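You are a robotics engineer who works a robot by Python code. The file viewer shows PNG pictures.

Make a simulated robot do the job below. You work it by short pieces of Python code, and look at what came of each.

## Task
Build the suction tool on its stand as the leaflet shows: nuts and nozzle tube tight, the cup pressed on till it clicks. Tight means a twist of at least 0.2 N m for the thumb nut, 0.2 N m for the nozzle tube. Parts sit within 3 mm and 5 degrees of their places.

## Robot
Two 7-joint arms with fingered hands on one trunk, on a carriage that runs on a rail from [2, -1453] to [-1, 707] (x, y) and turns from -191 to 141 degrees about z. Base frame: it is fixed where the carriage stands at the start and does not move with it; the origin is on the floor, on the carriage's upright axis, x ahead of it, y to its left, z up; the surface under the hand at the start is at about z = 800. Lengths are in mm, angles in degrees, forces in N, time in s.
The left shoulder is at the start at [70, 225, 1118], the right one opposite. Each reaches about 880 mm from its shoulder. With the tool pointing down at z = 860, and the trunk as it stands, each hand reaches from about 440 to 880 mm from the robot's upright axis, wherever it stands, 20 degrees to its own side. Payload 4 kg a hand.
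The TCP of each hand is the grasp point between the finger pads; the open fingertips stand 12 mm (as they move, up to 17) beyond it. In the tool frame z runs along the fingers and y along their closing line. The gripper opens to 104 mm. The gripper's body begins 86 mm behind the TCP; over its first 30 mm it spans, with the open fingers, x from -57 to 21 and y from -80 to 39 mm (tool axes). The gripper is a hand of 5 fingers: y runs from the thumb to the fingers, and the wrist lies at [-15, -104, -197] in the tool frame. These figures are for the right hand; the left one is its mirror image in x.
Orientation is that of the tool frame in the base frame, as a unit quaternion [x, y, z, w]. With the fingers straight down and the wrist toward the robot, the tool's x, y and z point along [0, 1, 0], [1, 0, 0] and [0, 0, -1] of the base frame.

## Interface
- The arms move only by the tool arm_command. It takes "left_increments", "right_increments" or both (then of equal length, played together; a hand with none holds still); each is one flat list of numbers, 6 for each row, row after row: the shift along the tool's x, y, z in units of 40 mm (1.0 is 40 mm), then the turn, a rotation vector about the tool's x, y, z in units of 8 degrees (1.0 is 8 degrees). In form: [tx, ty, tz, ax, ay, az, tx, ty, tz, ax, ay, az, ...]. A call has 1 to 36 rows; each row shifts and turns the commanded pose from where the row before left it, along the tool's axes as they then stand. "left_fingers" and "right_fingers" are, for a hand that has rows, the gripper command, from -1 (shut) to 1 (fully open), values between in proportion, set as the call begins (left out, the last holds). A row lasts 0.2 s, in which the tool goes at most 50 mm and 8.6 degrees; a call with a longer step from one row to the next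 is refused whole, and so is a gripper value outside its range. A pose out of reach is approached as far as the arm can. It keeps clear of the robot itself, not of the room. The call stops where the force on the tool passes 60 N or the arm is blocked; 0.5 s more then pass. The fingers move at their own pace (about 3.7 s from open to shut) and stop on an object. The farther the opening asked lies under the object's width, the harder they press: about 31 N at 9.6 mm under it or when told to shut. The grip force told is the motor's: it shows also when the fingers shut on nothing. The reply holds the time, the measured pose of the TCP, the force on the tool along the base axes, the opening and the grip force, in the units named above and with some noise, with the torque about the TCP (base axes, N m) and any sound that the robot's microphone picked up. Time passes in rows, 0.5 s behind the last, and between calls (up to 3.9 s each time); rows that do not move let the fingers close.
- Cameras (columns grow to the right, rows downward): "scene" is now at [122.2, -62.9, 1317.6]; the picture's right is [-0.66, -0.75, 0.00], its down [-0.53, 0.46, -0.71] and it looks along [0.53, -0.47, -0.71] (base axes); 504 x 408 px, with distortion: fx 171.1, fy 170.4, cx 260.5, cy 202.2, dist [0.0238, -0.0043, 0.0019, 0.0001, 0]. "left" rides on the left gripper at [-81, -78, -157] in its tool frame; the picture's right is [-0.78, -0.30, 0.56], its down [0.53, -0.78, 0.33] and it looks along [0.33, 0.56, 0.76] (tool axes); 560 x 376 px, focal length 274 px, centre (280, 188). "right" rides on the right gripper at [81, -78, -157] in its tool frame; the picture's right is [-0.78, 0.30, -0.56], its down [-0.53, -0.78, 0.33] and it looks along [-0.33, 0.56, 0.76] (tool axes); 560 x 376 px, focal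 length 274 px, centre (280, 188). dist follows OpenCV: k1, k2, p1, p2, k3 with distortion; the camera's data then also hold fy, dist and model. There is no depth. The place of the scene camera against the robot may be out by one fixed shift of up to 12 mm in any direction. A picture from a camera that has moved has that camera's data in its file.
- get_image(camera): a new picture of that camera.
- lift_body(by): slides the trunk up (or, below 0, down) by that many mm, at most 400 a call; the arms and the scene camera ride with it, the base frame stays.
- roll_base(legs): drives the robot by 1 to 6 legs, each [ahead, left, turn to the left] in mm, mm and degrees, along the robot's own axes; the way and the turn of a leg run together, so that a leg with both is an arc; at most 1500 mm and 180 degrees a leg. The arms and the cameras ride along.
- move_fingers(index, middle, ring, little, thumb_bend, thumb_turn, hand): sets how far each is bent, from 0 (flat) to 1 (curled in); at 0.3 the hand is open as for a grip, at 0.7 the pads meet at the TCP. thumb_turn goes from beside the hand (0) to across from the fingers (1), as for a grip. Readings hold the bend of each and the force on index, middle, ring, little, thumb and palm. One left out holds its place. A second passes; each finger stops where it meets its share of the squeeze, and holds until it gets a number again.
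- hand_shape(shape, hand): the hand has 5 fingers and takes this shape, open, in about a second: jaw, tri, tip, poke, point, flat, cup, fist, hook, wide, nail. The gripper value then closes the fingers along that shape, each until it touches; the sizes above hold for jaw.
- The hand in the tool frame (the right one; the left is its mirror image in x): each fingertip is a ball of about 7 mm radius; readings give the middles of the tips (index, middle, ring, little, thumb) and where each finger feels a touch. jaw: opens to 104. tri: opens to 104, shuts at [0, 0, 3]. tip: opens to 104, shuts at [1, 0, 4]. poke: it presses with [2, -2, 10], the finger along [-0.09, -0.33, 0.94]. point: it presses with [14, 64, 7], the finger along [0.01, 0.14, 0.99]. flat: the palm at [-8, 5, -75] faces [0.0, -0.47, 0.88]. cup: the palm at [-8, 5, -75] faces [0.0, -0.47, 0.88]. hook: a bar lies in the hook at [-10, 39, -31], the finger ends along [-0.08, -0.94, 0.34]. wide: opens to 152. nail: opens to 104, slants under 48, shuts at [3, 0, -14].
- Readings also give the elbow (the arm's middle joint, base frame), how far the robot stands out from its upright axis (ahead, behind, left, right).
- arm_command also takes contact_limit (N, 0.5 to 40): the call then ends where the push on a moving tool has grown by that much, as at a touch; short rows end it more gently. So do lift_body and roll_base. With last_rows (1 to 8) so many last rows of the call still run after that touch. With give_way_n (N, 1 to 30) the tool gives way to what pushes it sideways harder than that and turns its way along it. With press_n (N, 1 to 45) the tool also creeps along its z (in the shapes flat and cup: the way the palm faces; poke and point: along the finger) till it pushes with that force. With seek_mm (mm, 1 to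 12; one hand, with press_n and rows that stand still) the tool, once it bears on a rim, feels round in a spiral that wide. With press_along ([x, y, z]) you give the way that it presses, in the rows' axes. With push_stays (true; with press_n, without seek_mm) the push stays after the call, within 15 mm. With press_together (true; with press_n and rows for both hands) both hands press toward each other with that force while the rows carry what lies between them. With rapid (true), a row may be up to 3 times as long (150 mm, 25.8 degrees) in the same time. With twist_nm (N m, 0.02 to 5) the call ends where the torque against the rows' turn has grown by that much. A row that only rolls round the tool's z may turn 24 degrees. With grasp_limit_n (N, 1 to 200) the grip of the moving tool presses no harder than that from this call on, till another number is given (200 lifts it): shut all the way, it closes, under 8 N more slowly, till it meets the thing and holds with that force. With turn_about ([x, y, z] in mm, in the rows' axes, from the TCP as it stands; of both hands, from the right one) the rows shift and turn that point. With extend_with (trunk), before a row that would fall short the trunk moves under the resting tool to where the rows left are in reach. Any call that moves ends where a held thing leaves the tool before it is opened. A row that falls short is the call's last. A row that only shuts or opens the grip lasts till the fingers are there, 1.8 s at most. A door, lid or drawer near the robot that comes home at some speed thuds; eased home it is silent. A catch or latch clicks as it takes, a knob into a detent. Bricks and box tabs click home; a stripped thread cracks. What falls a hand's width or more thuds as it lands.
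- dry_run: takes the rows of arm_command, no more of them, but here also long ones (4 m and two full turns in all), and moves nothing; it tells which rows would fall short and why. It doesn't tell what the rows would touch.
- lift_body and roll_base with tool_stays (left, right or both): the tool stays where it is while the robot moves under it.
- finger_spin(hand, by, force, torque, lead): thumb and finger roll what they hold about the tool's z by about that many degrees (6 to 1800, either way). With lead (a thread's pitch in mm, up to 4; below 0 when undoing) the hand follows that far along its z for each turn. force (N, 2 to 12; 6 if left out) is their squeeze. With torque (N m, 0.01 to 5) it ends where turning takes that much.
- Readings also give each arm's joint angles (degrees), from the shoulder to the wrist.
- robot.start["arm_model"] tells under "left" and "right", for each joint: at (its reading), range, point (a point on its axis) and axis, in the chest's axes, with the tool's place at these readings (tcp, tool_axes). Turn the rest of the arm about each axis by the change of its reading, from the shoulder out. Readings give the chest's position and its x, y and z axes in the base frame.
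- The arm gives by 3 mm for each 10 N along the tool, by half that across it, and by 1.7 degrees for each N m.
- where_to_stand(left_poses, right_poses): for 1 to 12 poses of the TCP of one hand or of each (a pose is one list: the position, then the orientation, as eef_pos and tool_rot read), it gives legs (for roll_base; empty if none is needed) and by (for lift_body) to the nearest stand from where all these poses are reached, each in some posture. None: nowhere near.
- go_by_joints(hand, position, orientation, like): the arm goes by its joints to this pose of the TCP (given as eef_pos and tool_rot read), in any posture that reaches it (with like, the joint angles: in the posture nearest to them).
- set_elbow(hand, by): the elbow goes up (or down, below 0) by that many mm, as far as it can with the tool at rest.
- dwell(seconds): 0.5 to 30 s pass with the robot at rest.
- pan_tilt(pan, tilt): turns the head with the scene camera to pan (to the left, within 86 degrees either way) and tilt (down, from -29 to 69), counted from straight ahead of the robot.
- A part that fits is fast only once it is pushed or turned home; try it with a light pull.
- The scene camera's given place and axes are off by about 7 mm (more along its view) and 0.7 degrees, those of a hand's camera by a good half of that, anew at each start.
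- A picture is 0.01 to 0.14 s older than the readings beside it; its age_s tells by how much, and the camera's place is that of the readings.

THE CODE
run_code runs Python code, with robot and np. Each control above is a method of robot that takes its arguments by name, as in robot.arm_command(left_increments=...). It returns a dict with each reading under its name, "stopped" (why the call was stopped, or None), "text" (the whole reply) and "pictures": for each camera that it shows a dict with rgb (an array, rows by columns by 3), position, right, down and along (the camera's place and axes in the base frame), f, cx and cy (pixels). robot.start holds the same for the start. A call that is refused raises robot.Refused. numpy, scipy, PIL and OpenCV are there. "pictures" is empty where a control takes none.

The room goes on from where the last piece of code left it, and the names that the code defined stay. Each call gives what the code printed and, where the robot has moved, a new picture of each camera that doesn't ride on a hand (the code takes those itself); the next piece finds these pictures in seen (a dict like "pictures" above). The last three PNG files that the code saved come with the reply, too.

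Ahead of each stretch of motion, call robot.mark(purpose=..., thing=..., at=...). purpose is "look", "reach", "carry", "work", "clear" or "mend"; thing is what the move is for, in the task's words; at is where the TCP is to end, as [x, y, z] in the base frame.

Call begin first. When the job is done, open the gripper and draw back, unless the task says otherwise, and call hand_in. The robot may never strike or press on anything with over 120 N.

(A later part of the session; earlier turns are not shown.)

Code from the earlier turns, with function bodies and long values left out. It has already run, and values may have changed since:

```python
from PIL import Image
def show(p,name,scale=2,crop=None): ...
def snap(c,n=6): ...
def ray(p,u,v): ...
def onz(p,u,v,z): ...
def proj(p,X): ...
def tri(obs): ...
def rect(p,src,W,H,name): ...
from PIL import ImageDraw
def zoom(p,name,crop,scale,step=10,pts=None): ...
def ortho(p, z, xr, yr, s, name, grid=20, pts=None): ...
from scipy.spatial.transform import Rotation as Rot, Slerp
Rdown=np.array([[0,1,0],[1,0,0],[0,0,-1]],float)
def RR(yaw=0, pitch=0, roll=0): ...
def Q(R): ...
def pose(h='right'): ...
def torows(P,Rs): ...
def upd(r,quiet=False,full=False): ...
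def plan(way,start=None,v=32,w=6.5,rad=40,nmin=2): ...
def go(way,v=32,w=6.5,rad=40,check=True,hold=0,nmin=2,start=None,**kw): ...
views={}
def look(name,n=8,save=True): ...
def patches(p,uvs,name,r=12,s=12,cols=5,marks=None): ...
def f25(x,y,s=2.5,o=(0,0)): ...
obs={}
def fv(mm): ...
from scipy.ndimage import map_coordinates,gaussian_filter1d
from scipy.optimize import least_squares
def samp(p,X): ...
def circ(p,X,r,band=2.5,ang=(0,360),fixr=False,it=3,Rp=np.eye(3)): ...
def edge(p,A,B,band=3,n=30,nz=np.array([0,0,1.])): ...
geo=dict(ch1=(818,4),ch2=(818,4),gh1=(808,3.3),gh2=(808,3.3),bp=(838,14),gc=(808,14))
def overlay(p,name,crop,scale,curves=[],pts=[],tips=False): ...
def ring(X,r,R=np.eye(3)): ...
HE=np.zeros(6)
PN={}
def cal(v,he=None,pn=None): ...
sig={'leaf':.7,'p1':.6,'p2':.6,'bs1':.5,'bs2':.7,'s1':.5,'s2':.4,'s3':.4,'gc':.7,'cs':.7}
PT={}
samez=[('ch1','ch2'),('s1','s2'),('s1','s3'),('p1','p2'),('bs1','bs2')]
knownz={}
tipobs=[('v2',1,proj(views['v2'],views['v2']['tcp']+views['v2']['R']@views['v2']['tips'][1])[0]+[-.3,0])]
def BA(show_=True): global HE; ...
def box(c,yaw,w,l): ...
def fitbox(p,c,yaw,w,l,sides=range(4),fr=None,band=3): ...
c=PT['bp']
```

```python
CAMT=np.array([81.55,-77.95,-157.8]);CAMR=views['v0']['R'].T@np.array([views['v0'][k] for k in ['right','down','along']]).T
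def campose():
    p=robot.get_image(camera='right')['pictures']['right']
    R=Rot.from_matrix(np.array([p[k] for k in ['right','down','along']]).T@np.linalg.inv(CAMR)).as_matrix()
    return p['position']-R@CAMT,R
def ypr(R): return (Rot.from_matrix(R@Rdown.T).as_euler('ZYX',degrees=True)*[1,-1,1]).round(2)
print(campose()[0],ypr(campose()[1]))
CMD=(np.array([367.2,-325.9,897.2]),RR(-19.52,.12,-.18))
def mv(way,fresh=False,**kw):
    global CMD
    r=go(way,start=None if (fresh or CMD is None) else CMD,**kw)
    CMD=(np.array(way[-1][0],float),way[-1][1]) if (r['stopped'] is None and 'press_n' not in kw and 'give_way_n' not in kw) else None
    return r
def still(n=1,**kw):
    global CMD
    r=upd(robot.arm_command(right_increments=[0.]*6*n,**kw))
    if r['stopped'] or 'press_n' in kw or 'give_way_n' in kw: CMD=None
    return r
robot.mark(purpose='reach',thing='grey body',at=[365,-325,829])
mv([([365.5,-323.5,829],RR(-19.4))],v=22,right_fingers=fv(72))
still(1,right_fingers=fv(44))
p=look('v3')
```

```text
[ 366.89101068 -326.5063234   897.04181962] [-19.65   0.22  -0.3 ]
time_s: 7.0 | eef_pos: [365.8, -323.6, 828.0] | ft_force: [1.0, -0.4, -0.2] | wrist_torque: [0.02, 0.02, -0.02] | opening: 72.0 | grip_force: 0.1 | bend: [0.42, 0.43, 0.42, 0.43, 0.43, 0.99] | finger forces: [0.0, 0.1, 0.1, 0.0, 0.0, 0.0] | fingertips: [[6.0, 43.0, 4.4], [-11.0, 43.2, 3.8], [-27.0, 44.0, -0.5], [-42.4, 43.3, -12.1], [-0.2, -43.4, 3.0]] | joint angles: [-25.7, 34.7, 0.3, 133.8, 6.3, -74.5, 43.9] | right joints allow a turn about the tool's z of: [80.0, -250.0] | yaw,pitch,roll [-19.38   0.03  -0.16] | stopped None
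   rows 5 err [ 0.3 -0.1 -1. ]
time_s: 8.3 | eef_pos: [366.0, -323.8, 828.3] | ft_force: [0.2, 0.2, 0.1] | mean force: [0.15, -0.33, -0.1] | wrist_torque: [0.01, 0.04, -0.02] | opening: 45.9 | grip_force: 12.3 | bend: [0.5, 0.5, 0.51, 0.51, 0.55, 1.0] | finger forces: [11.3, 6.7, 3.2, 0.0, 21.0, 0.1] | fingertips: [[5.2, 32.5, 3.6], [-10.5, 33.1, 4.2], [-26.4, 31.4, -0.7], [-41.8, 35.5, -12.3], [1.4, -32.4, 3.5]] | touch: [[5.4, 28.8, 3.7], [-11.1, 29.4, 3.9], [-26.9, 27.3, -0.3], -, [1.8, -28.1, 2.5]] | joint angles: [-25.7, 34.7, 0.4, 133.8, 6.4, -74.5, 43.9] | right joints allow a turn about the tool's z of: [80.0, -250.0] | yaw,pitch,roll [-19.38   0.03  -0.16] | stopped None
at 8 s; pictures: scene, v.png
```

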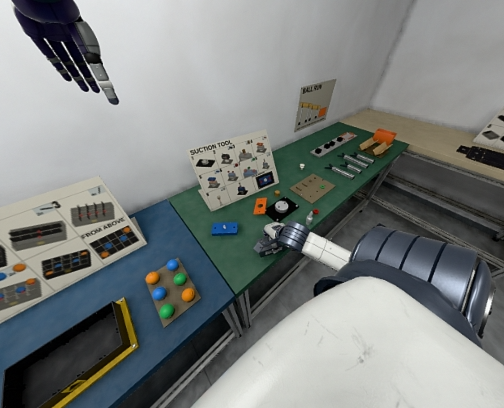

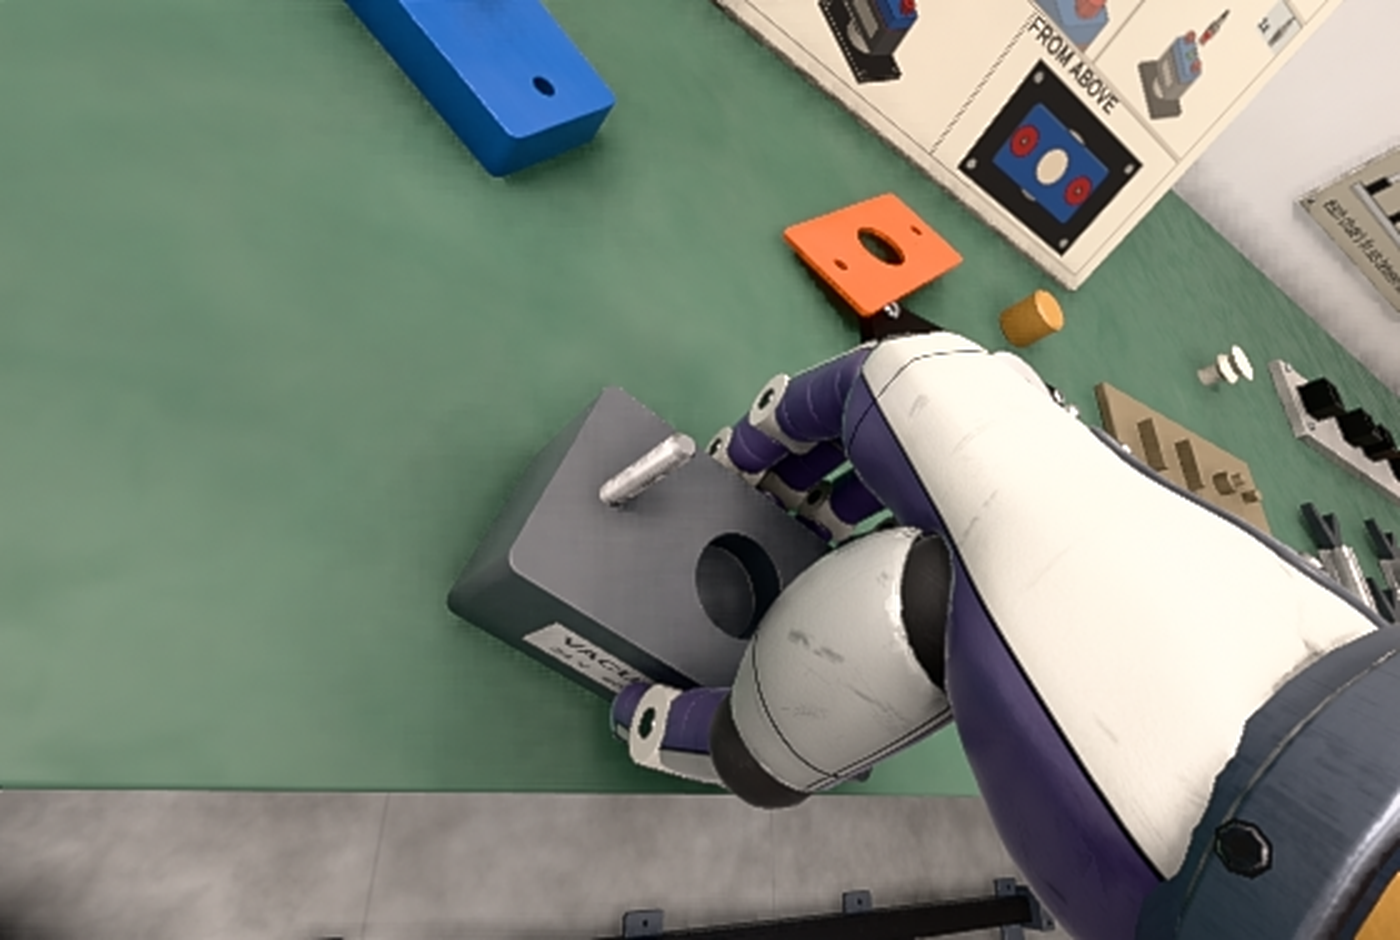

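```python
robot.mark(purpose='carry',thing='grey body',at=[485,-508,890])
mv([([368,-326,885],RR(-19)),([485,-508,892],RR(0))],v=28)
p=look('v4')
```

```text
time_s: 11.3 | eef_pos: [482.8, -508.2, 891.6] | ft_force: [0.7, 0.1, -4.2] | wrist_torque: [-0.02, -0.03, 0.02] | opening: 48.3 | grip_force: 14.4 | bend: [0.51, 0.51, 0.51, 0.47, 0.52, 1.0] | finger forces: [7.7, 4.5, 2.0, 0.0, 14.1, 0.0] | fingertips: [[6.5, 31.9, 3.9], [-11.0, 31.4, 4.1], [-27.5, 31.9, -0.3], [-43.3, 38.9, -12.2], [0.0, -34.3, 3.0]] | touch: [[6.8, 27.8, 4.0], [-10.6, 26.7, 4.6], [-27.1, 27.2, 0.4], -, [0.5, -29.3, 3.3]] | joint angles: [-10.1, 58.7, 12.9, 100.3, 58.2, -59.4, 2.7] | right joints allow a turn about the tool's z of: [90.0, -170.0] | yaw,pitch,roll [-0.08 -0.08  0.08] | stopped None
   rows 12 err [-2.2 -0.2 -0.4]
at 11 s; pictures: scene, v.png
```

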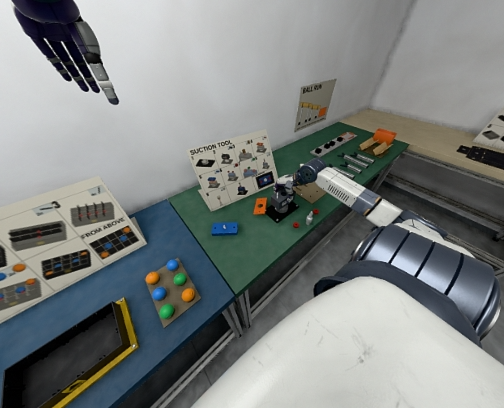

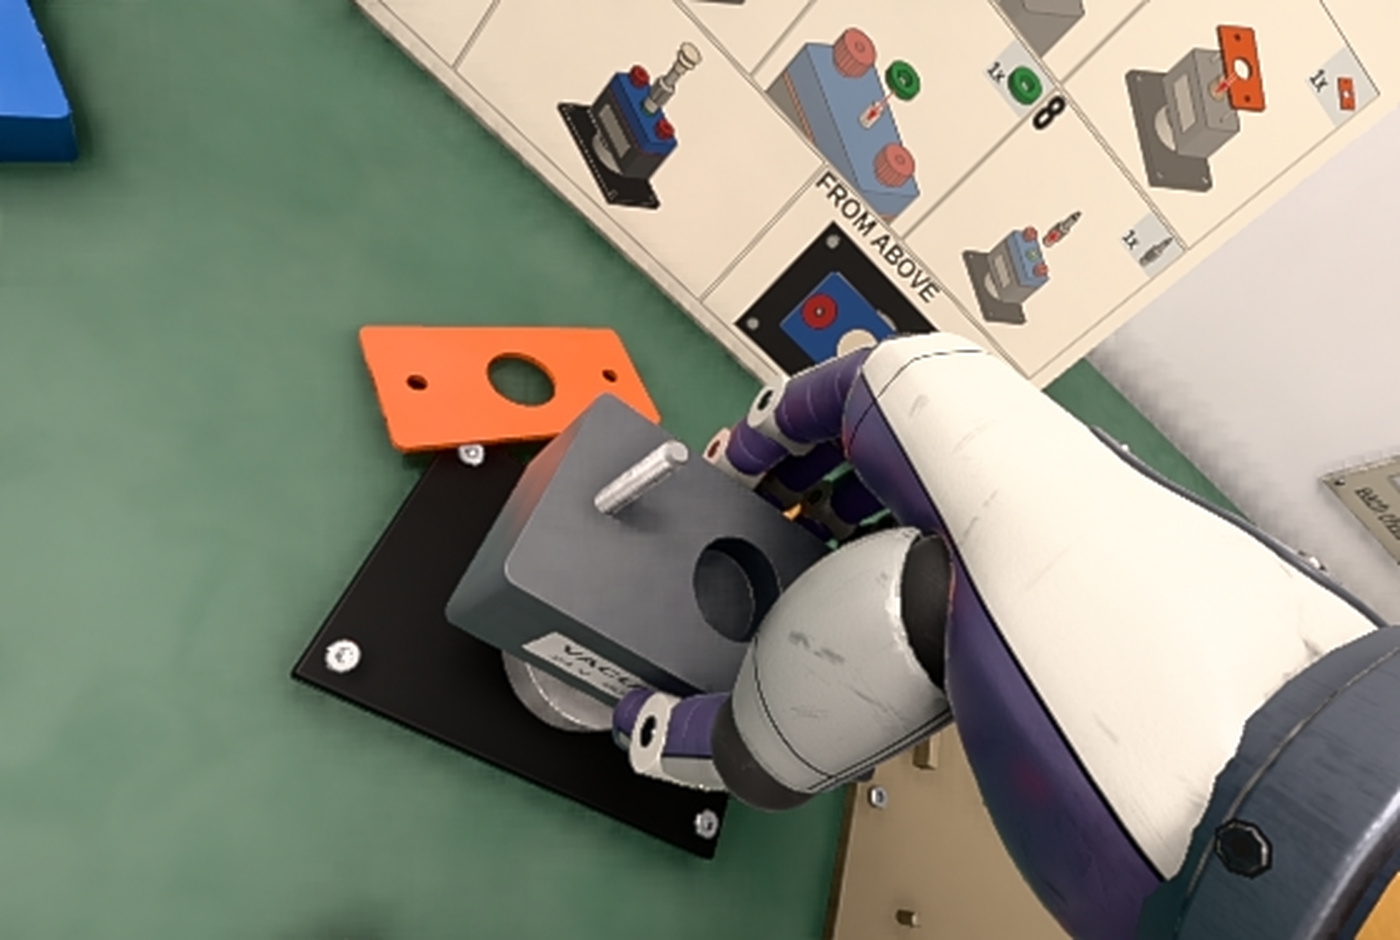

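```python
def addc(v,k,uv,z,r,band=2.5,**kw):
    q=cal(v);X,rr,e=circ(q,onz(q,*uv,z) if uv is not None else PT[k],r,band,**kw);obs.setdefault(v,{})[k]=tuple(proj(q,X)[0]);print(v,k,X.round(1),round(rr,2),round(e,2))
addc('v3','ch2',f25(542,86),820,3.7)
addc('v3','gh1',f25(840,264),811,3);addc('v3','gh2',f25(916,230),811,3)
addc('v4','gh1',f25(416,382),811,3.3,1.5);addc('v4','gh2',f25(610,375),811,3.3,1.5)
obs['v4'].update(s3=f25(344,655),s4=f25(709,823),s1=f25(472,452));obs['v0']['s4']=obs['v0b']['s4']=f25(864,793,4,(70,70))
obs['v4'].update(l1=f25(833,241),l2=f25(753,323),l3=f25(819,311.5));obs['v3'].update(l1=f25(1039,77),l2=f25(971,163.5),l3=f25(1024,140.5),l4=f25(1129,168.5),l5=f25(1063,243.5),l6=f25(1078,190))
obs['v2'].update(l1=f25(938.5,159),l2=f25(883,232),l3=f25(930.5,212),l4=f25(1028,234),l5=f25(973,298.5),l6=f25(983,253.5))
obs['v1'].update(l1=f25(828,268),l2=f25(779,328),l3=f25(823,314))
def blob(p,uv,r=2.5,sign=1):
    g=p['rgb'].astype(float).mean(-1)*sign;u,v=uv
    for _ in range(5):
        a,b=int(round(u)),int(round(v));n=int(r*2)+1;yy,xx=np.mgrid[b-n:b+n+1,a-n:a+n+1];w=g[yy,xx];m=np.exp(-(((xx-u)**2+(yy-v)**2)/r**2)**2)
        w=np.clip(w-np.percentile(w[m>.1],15),0,None)*m;u,v=(w*xx).sum()/w.sum(),(w*yy).sum()/w.sum()
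    return (u,v)
for v in ['v1','v2','v3','v4']:
    for k in obs[v]:
        if k in('l1','l2','l4','l5'): obs[v][k]=blob(views[v],obs[v][k],2.5 if v!='v4' else 3.3)
        if k in('l3','l6'): obs[v][k]=blob(views[v],obs[v][k],1.6)
sig.update(s4=.5,l3=.3,l6=.3,gh1=.3,gh2=.3);samez.append(('s3','s4'))
BA()
print(campose()[0],ypr(campose()[1]))
def fitmodel(ps,model,x0,prior,bands=(4,2,1.5),verbose=True):
    x0=np.array(x0,float);x=x0.copy();prior=np.array(prior,float)
    for band in bands:
        data=[]
        for j,p in enumerate(ps):
            im=p['rgb'].astype(float)
            for i,c in enumerate(model(x,j)):
                uv=proj(p,c);t=np.gradient(uv,axis=0);t/=np.linalg.norm(t,axis=1)[:,None];n=t[:,::-1]*[1,-1];ds=np.linspace(-band,band,41)
                g=uv[:,None,:]+ds[None,:,None]*n[:,None,:]
                S=np.stack([map_coordinates(im[...,ch],[g[...,1],g[...,0]],order=3,mode='nearest') for ch in range(3)],-1)
                G=np.linalg.norm(gaussian_filter1d(S,1.,axis=1,order=1,mode='nearest'),axis=-1)/(ds[1]-ds[0]);k=G.argmax(1);ok=(k>2)&(k<38)&(G.max(1)>4)
                data.append((j,i,uv+ds[k][:,None]*n,n,ok))
        def res(a):
            ms=[model(a,j) for j in range(len(ps))]
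            return np.concatenate([((proj(ps[j],ms[j][i])-e)*n).sum(1)[ok]/.5 for j,i,e,n,ok in data]+[(a-x0)/prior])
        f=least_squares(res,x,loss='cauchy',f_scale=1.);x=f.x
    sd=np.sqrt(np.diag(np.linalg.pinv(f.jac.T@f.jac)))
    if verbose:print('fit',x.round(2),'sd',sd.round(2),'med',np.median(np.abs(f.fun)).round(2)*.5,'n',len(f.fun))
    return x
def seg(A,B,a=.1,b=.9,n=12): return np.array(A)+np.linspace(a,b,n)[:,None]*(np.array(B)-np.array(A))
def arc(c,r,a=0,b=360,n=24):
    th=np.radians(np.linspace(a,b,n));return np.array(c,float)+r*np.stack([np.cos(th),np.sin(th),0*th],-1)
def xf(x,cs):
    R=Rot.from_euler('ZYX',x[3:6],degrees=True).as_matrix();return [c@R.T+x[:3] for c in cs]
def bodym(x,j):
    T=box([0,0,0],0,56,110);B=box([0,0,-48],0,56,110)
    return xf(x,[seg(T[0],T[1],.05,.2,5),seg(T[0],T[1],.4,.6,5),seg(T[3],T[4]),seg(T[3],T[2],.08,.6),seg(B[3],B[4],.1,.8),seg(B[3],B[2],.05,.2,6),arc([0,0,0],13.5,-60,200)])
q=cal('v4');xb=fitmodel([q],bodym,[482,-510,911,0,0,0],[5,5,2,3,3,3])
overlay(q,'a.png',(100,110,340,360),5,bodym(xb,0)+[ring(xf(xb,[np.array([0,41,31])])[0],3)])
c=(PT['s1']+PT['s2']+PT['s3']+PT['s4'])/4;print(c)
overlay(cal('v1'),'b.png',(230,170,340,260),11,[ring([c[0],c[1],836],31.5),ring([c[0],c[1],810],31.5),box([c[0],c[1],810],.3,100,160),ring([c[0],c[1]+20,847],4),ring([c[0],c[1]-20,847],4)])
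```

```text
v3 ch2 [ 538.7 -261.9  820. ] 3.83 0.13
v3 gh1 [ 543.4 -414.   811. ] 2.85 0.27
v3 gh2 [ 599.3 -476.9  811. ] 2.51 0.21
v4 gh1 [ 538.7 -413.2  811. ] 3.27 0.15
v4 gh2 [ 593.  -474.2  811. ] 3.16 0.16
HE [-1.45  2.1   1.85 -0.09  0.15  0.19] [1.25 1.46 1.82 0.12 0.13 0.18] cost 23.6
v1 [-0.79 -0.45  0.01 -0.01  0.06 -0.04] max bs2 0.38
v0 [ 0.26  0.02  0.11 -0.02 -0.05 -0.01] max s1 0.45
v2 [ 0.79  0.28  0.14  0.08 -0.01  0.06] max gh2 0.4
v0b [ 0.23  0.06  0.11 -0.01 -0.04 -0.  ] max s1 0.47
v3 [-0.43 -0.32 -1.04  0.01  0.08 -0.09] max gh2 0.37
v4 [-0.09  0.38  0.29  0.   -0.06  0.07] max s1 0.41
bp [ 366.1 -325.2  848.5] [1.2 1.5 1.9]
bs1 [ 380.5 -287.   879.7] [1.2 1.5 2.1]
bs2 [ 352.6 -363.6  879.7] [1.3 1.6 2.1]
ch1 [ 587.4 -200.1  820. ] [1.3 1.3 2.1]
ch2 [ 536.7 -263.8  820. ] [1.2 1.3 2.1]
cs [ 561.  -231.5  836. ] [3.1 1.4 3.7]
gc [ 564.9 -442.3  813. ] [2.4 1.9 3.2]
gh1 [ 540.  -413.2  810.8] [1.3 1.3 2. ]
gh2 [ 593.6 -474.3  811.2] [1.5 1.3 2.1]
l1 [ 693.2 -528.1  868.7] [1.9 1.3 2.1]
l2 [ 666.2 -524.6  821.4] [1.8 1.4 2.2]
l3 [ 676.8 -545.8  845.1] [2.  1.5 2.2]
l4 [ 679.6 -622.1  869.2] [3.4 3.4 2.4]
l5 [ 654.2 -620.9  821.1] [3.5 3.7 2.7]
l6 [ 669.  -601.2  845.6] [4.1 4.2 2.8]
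leaf [ 695.5 -239.6  806.5] [13.4  2.6 13.4]
p1 [ 483.9 -488.4  845.9] [2.4 2.3 4. ]
p2 [ 484.2 -528.5  845.9] [2.4 2.6 4. ]
s1 [ 525.9 -442.3  813.4] [1.4 1.3 2.2]
s2 [ 525.6 -581.3  813.4] [1.8 1.7 2.2]
s3 [ 446.5 -441.9  813.4] [1.3 1.4 2.2]
s4 [ 446.6 -582.   813.4] [1.6 1.8 2.2]
[ 482.87521721 -508.25119501  890.71685339] [-0.14 -0.03  0.03]
fit [ 4.8333e+02 -5.0917e+02  9.0901e+02 -1.1400e+00  9.0000e-02 -6.3000e-01] sd [0.17 0.11 0.3  0.19 0.19 0.15] med 0.085 n 80
[ 486.15215089 -511.86215636  813.38706899]
at 11 s; pictures: a.png, b.png
```

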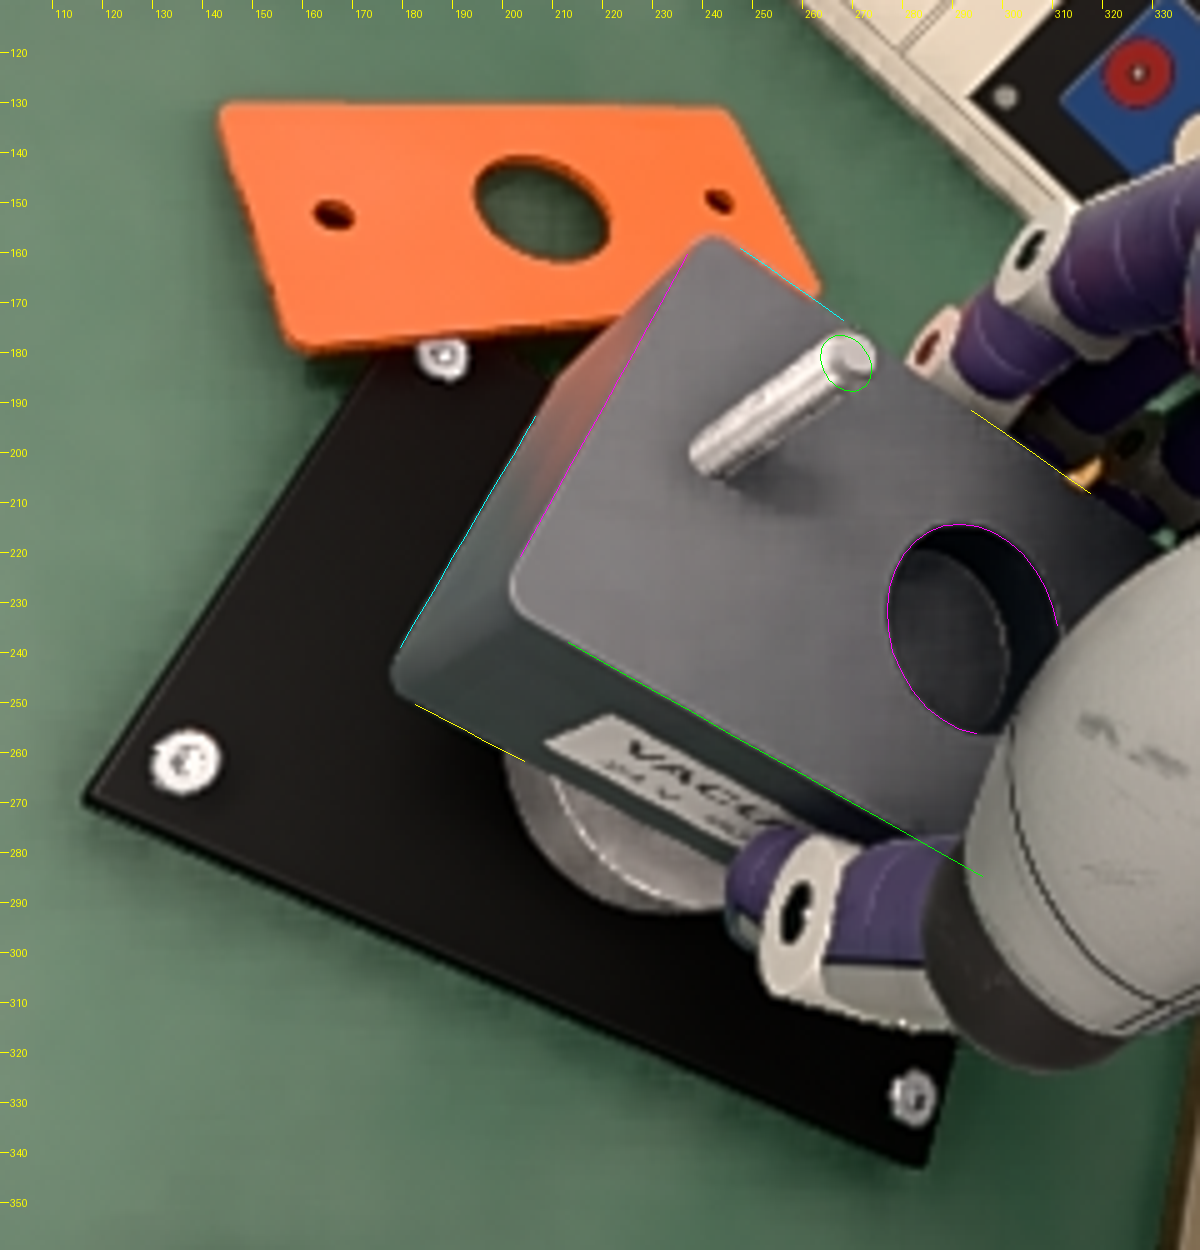

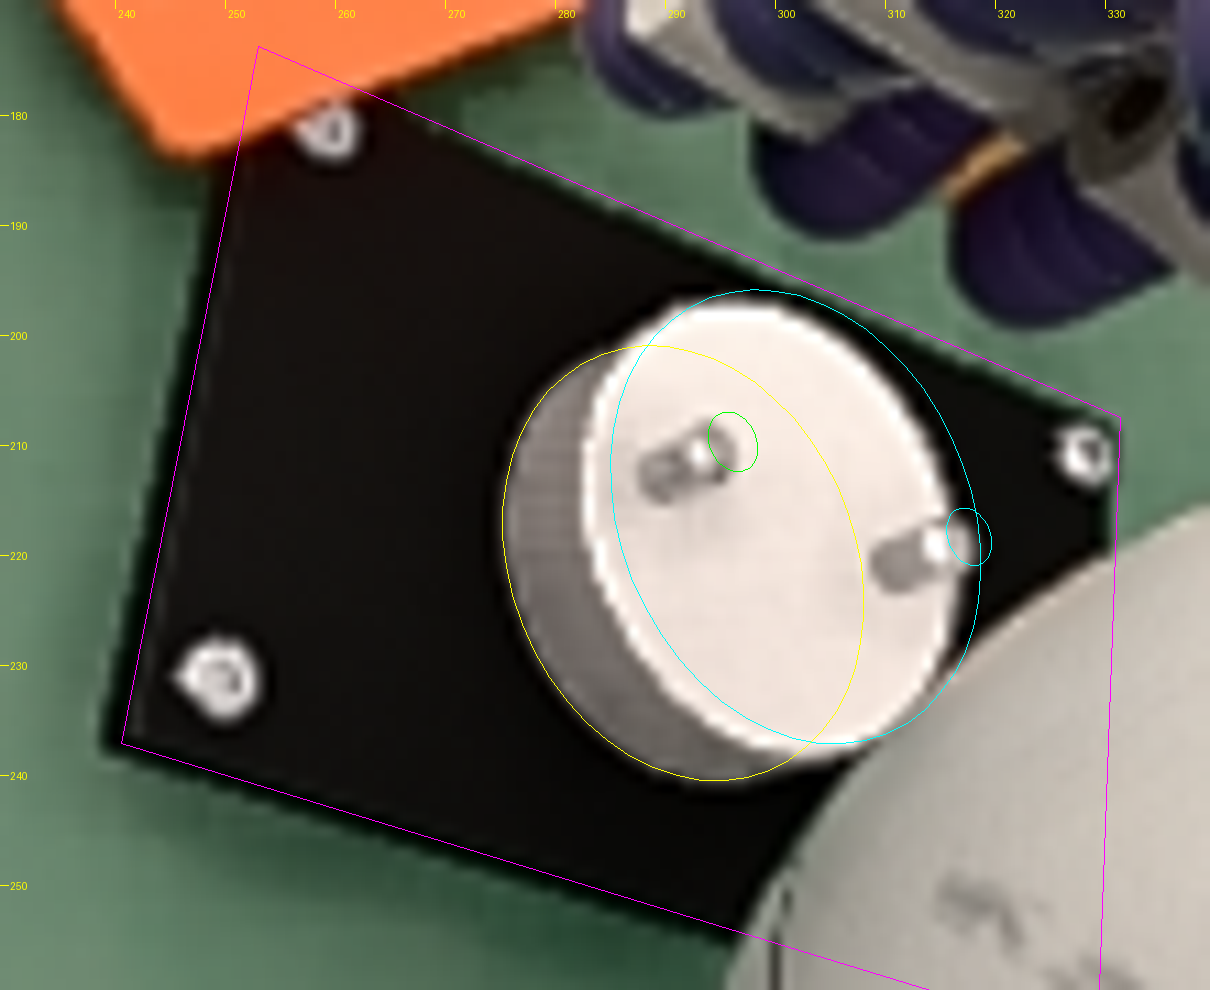

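```python
np.set_printoptions(suppress=True,linewidth=160)
def standm(x,j):
    cx,cy,z0,yaw,zp,zd,r=x;B=box([cx,cy,z0],yaw,100,160);T=box([cx,cy,zp],yaw,100,160)
    if j==2: return [seg(B[3],B[4],.05,.8),seg(B[3],B[2],.05,.95),seg(T[2],T[1],.03,.15,4),arc([cx,cy,zp],r,95,185,12),arc([cx,cy,zd],r,130,180,8)][:4]
    return [seg(B[3],B[4],.05,.75),seg(B[3],B[2],.05,.6),seg(T[0],T[1],.25,.9),arc([cx,cy,zp],r,80,190,12),arc([cx,cy,zd],r,-90,220,30)]
xs=fitmodel([cal('v0'),cal('v1'),cal('v4')],standm,[486.1,-511.9,800,0,808,829,31.5],[3,3,2,2,3,4,1])
overlay(cal('v4'),'a.png',(100,160,310,360),6,standm(xs,2)+[ring([xs[0],xs[1],xs[5]],xs[6])])
overlay(cal('v1'),'b.png',(230,170,340,260),11,standm(xs,1)+[ring([xs[0],xs[1]+s*20,z],3.5) for s in(-1,1) for z in (xs[5],xs[5]+12)])
```

```text
fit [ 486.57 -512.33  801.83   -0.06  807.77  829.2    31.66] sd [0.14 0.13 0.55 0.14 0.51 0.36 0.13] med 0.17 n 198
at 11 s; pictures: a.png, b.png
```

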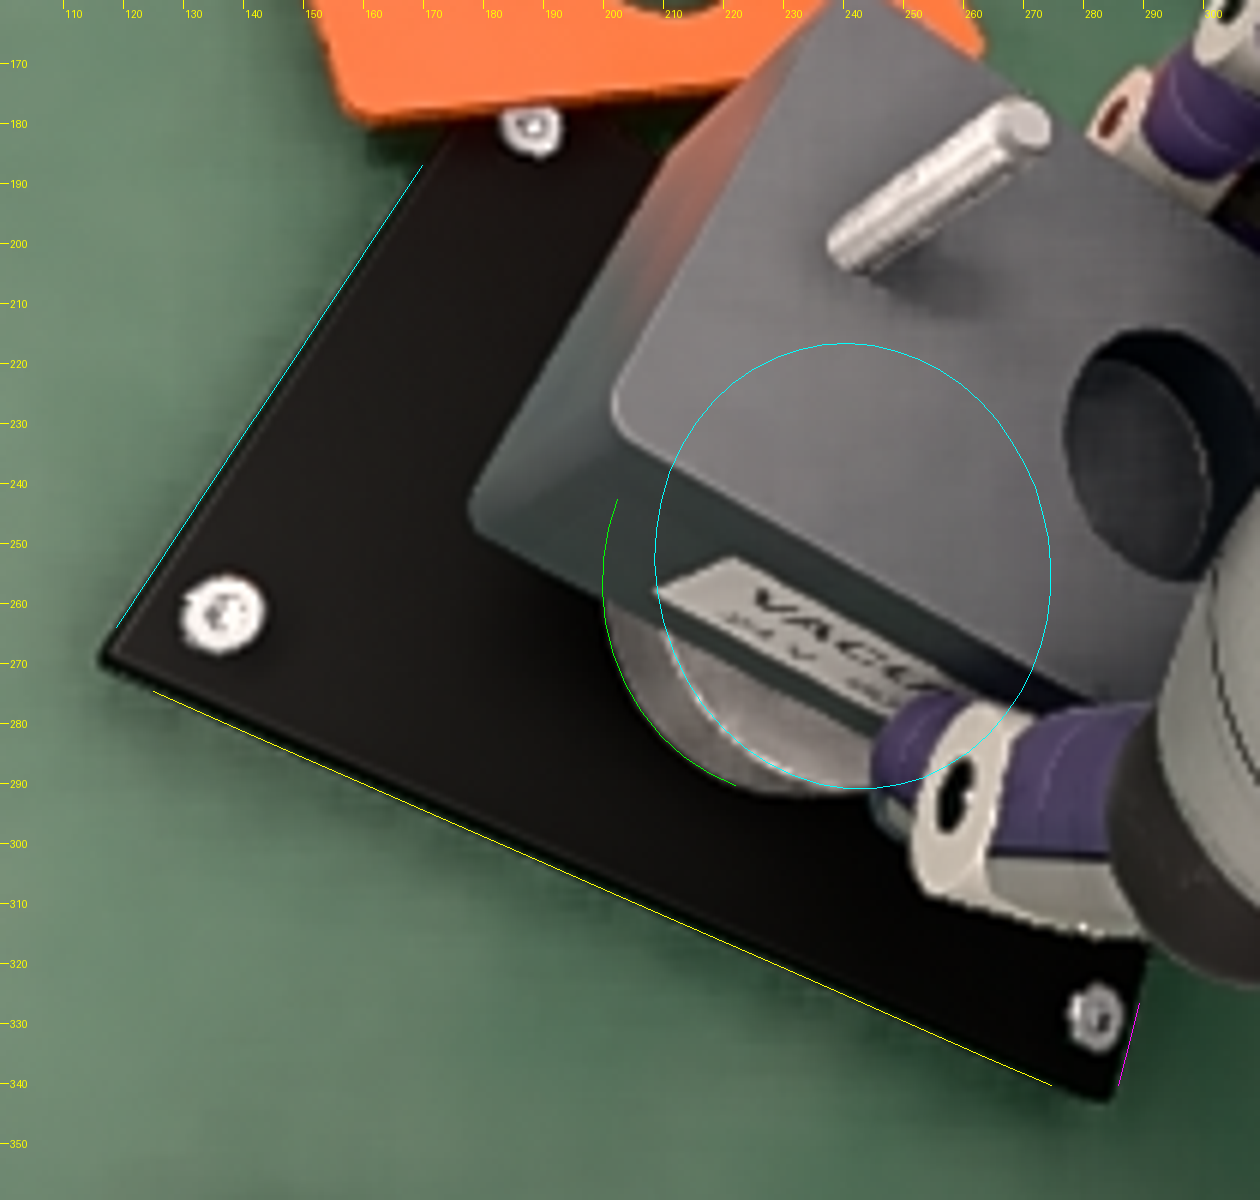

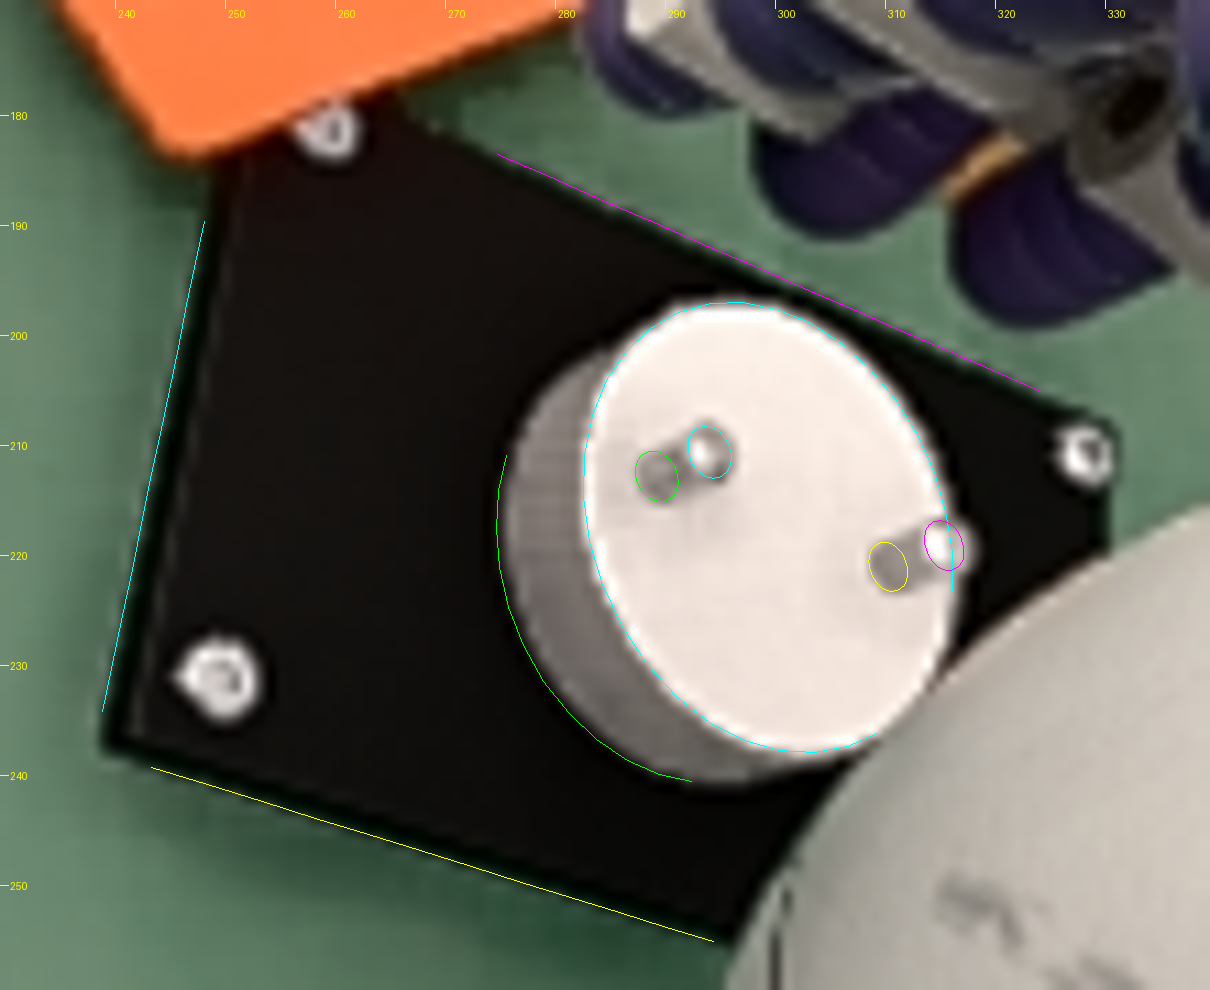

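```python
def eul(x): return Rot.from_euler('ZYX',x[3:6],degrees=True).as_matrix()
def retarget(xo,xd):
    c=CMD if CMD is not None else pose()
    dR=eul(xd)@eul(xo).T
    return (np.array(xd[:3])+dR@(c[0]-np.array(xo[:3])),dR@c[1])
ST=np.array([486.5,-512.3])
t=retarget(xb+[-.3,.3,.5,0,0,0],[*ST,846+48,-.05,0,0]);print(t[0],ypr(t[1]))
robot.mark(purpose='carry',thing='grey body',at=[487,-511,859])
mv([t],v=10)
p=look('v5',save=False);q=cal('v5')
xb=fitmodel([q],bodym,[*ST,894,0,0,0],[5,5,2,3,3,3])
def platem(x,j):
    cx,cy,z0,yaw=x;return standm([cx,cy,z0,yaw,z0+6,z0+27.5,31.6],2)
fitmodel([q],platem,[*ST,801.5,0],[3,3,.5,2]);fitmodel([cal('v4')],platem,[*ST,801.5,0],[3,3,.5,2])
overlay(q,'a.png',(100,110,340,360),5,bodym(xb,0)+platem([*ST,801.5,0],0))
```

```text
[ 488.47783405 -511.20472615  876.50358976] [1.09 0.1  0.62]
time_s: 13.0 | eef_pos: [488.0, -510.1, 876.2] | ft_force: [-0.2, 0.1, -4.7] | wrist_torque: [0.02, 0.0, 0.02] | opening: 48.3 | grip_force: 14.0 | bend: [0.51, 0.51, 0.51, 0.47, 0.52, 1.0] | finger forces: [7.7, 4.5, 2.0, 0.1, 14.1, 0.0] | fingertips: [[6.5, 31.9, 3.9], [-11.0, 31.4, 4.1], [-27.5, 31.9, -0.3], [-43.3, 38.9, -12.2], [0.0, -34.3, 3.0]] | touch: [[6.1, 27.8, 3.5], [-11.0, 26.5, 3.8], [-26.3, 27.3, -0.1], -, [-0.6, -28.8, 3.2]] | joint angles: [-8.5, 57.8, 10.8, 97.5, 59.1, -57.5, -0.2] | right joints allow a turn about the tool's z of: [100.0, -160.0] | yaw,pitch,roll [0.97 0.08 0.4 ] | stopped None
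   rows 4 err [-0.5  1.1 -0.3]
fit [ 488.5  -513.02  896.72   -0.04   -0.03   -0.33] sd [0.18 0.11 0.32 0.22 0.24 0.16] med 0.085 n 74
fit [ 486.72 -513.63  803.38    0.14] sd [0.14 0.12 0.49 0.16] med 0.15 n 40
fit [ 486.69 -512.21  801.44    0.05] sd [0.14 0.12 0.42 0.15] med 0.135 n 39
at 13 s; pictures: scene, a.png
```

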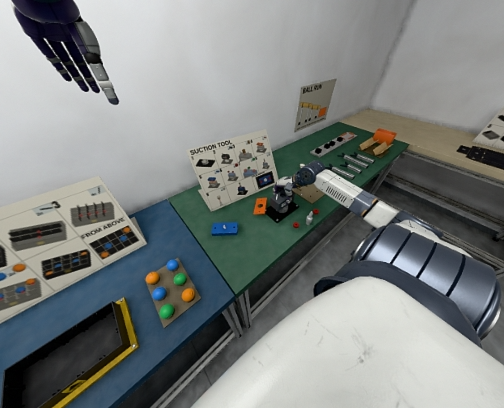

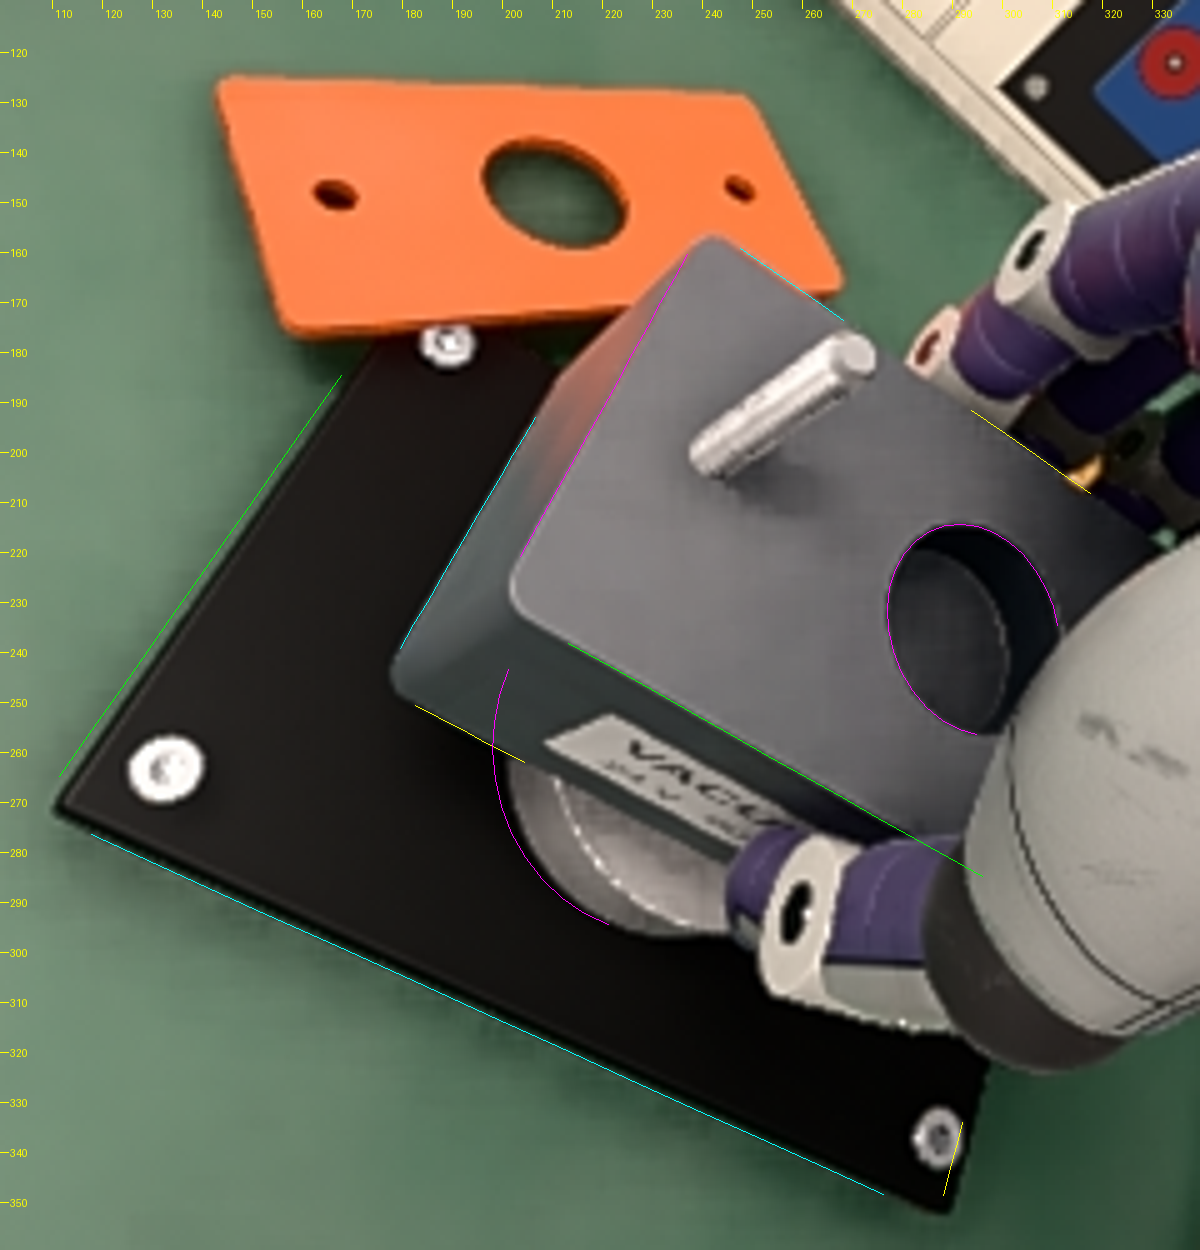

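```python
c=CMD
r=mv([(c[0]+[-1.6,-.3,-2],c[1]),(c[0]+[-1.6,-.3,-22],c[1])],v=3,rad=1,contact_limit=7)
p=look('v6')
```

```text
time_s: 15.8 | eef_pos: [487.4, -510.3, 858.2] | ft_force: [-1.0, 0.8, -2.7] | wrist_torque: [-0.01, 0.07, 0.02] | opening: 48.7 | grip_force: 15.0 | bend: [0.51, 0.51, 0.51, 0.47, 0.52, 1.0] | finger forces: [7.8, 4.9, 1.3, 0.0, 15.1, 0.1] | fingertips: [[6.5, 31.9, 3.9], [-11.0, 31.4, 4.1], [-26.9, 32.4, 0.5], [-43.3, 38.9, -12.2], [0.0, -34.3, 3.0]] | touch: [[5.9, 26.7, 3.9], [-12.1, 27.1, 3.8], [-26.6, 26.7, -0.1], -, [-0.3, -29.9, 2.8]] | joint angles: [-8.4, 56.4, 9.3, 95.8, 58.3, -55.5, -1.5] | right joints allow a turn about the tool's z of: [110.0, -160.0] | stopped in row 10 (right hand): the force on the tool changed by as much as was asked; the commanded pose now lies on the row's line, as far along as the tool got | yaw,pitch,roll [0.97 0.08 0.4 ] | stopped stopped in row 10 (right hand): the force on the tool changed by as much as was asked; the commanded pose now lies on the row's line, as far along as the tool got
   rows 10 err [0.5 1.2 3.7]
at 16 s; pictures: scene, v.png
```

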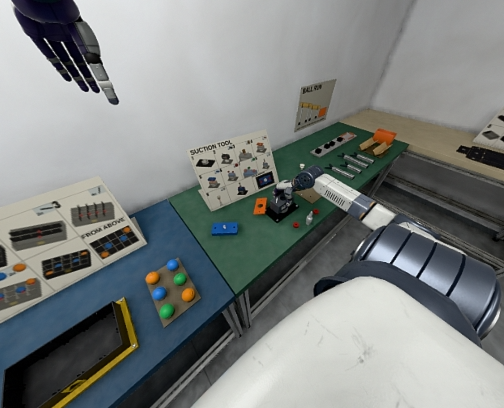

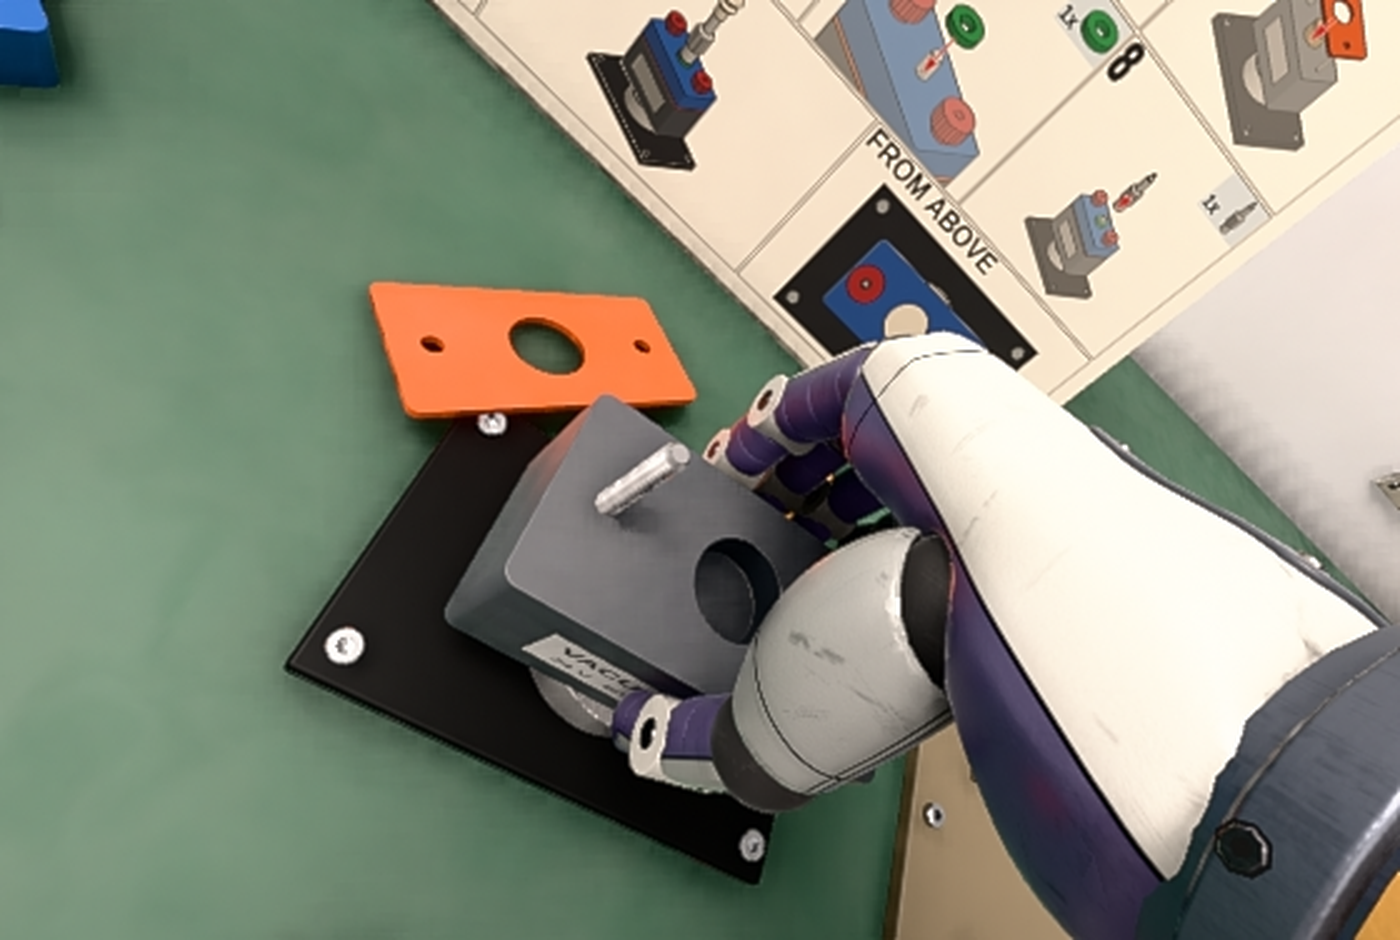

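```python
robot.mark(purpose='work',thing='grey body',at=[487,-510,856])
still(4,press_n=10)
p=look('v7',save=False);q=cal('v7')
xb=fitmodel([q],bodym,[*ST,877,0,0,0],[5,5,2,3,3,3])
fitmodel([q],platem,[*ST,801.5,0],[3,3,2,2])
q=cal('v6')
fitmodel([q],bodym,[*ST,877,0,0,0],[5,5,2,3,3,3])
fitmodel([q],platem,[*ST,801.5,0],[3,3,2,2])
overlay(cal('v3'),'a.png',(385,100,445,150),16)
overlay(cal('v0'),'b.png',(275,185,325,230),16)
```

```text
time_s: 17.0 | eef_pos: [487.7, -509.8, 858.5] | ft_force: [-4.2, 1.8, 5.1] | mean force: [-2.58, 1.26, 3.3] | wrist_torque: [-0.01, 0.1, 0.02] | opening: 49.2 | grip_force: 16.8 | bend: [0.51, 0.51, 0.52, 0.47, 0.51, 1.0] | finger forces: [7.1, 4.5, 1.1, 0.0, 16.8, 0.1] | fingertips: [[6.3, 31.6, 4.5], [-11.9, 30.4, 4.2], [-26.9, 32.4, 0.5], [-43.3, 38.9, -12.2], [0.0, -34.3, 3.0]] | touch: [[6.5, 26.7, 4.8], [-11.2, 26.6, 4.1], [-26.9, 25.9, 0.0], -, [-0.2, -28.6, 3.3]] | joint angles: [-8.0, 56.3, 9.0, 95.4, 58.3, -55.3, -1.8] | right joints allow a turn about the tool's z of: [220.0, -160.0] | yaw,pitch,roll [1.05 0.16 0.32] | stopped None
fit [ 487.03 -511.82  877.54    0.02   -0.01   -0.08] sd [0.18 0.1  0.3  0.19 0.19 0.15] med 0.08 n 79
fit [ 486.73 -512.14  802.58    0.2 ] sd [0.15 0.12 0.49 0.13] med 0.185 n 38
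fit [ 487.14 -513.03  878.03    0.01   -0.03   -0.09] sd [0.18 0.1  0.29 0.19 0.19 0.15] med 0.07 n 81
fit [ 486.8  -513.4   803.19    0.01] sd [0.22 0.12 0.56 0.23] med 0.32 n 41
at 17 s; pictures: scene, a.png, b.png
```

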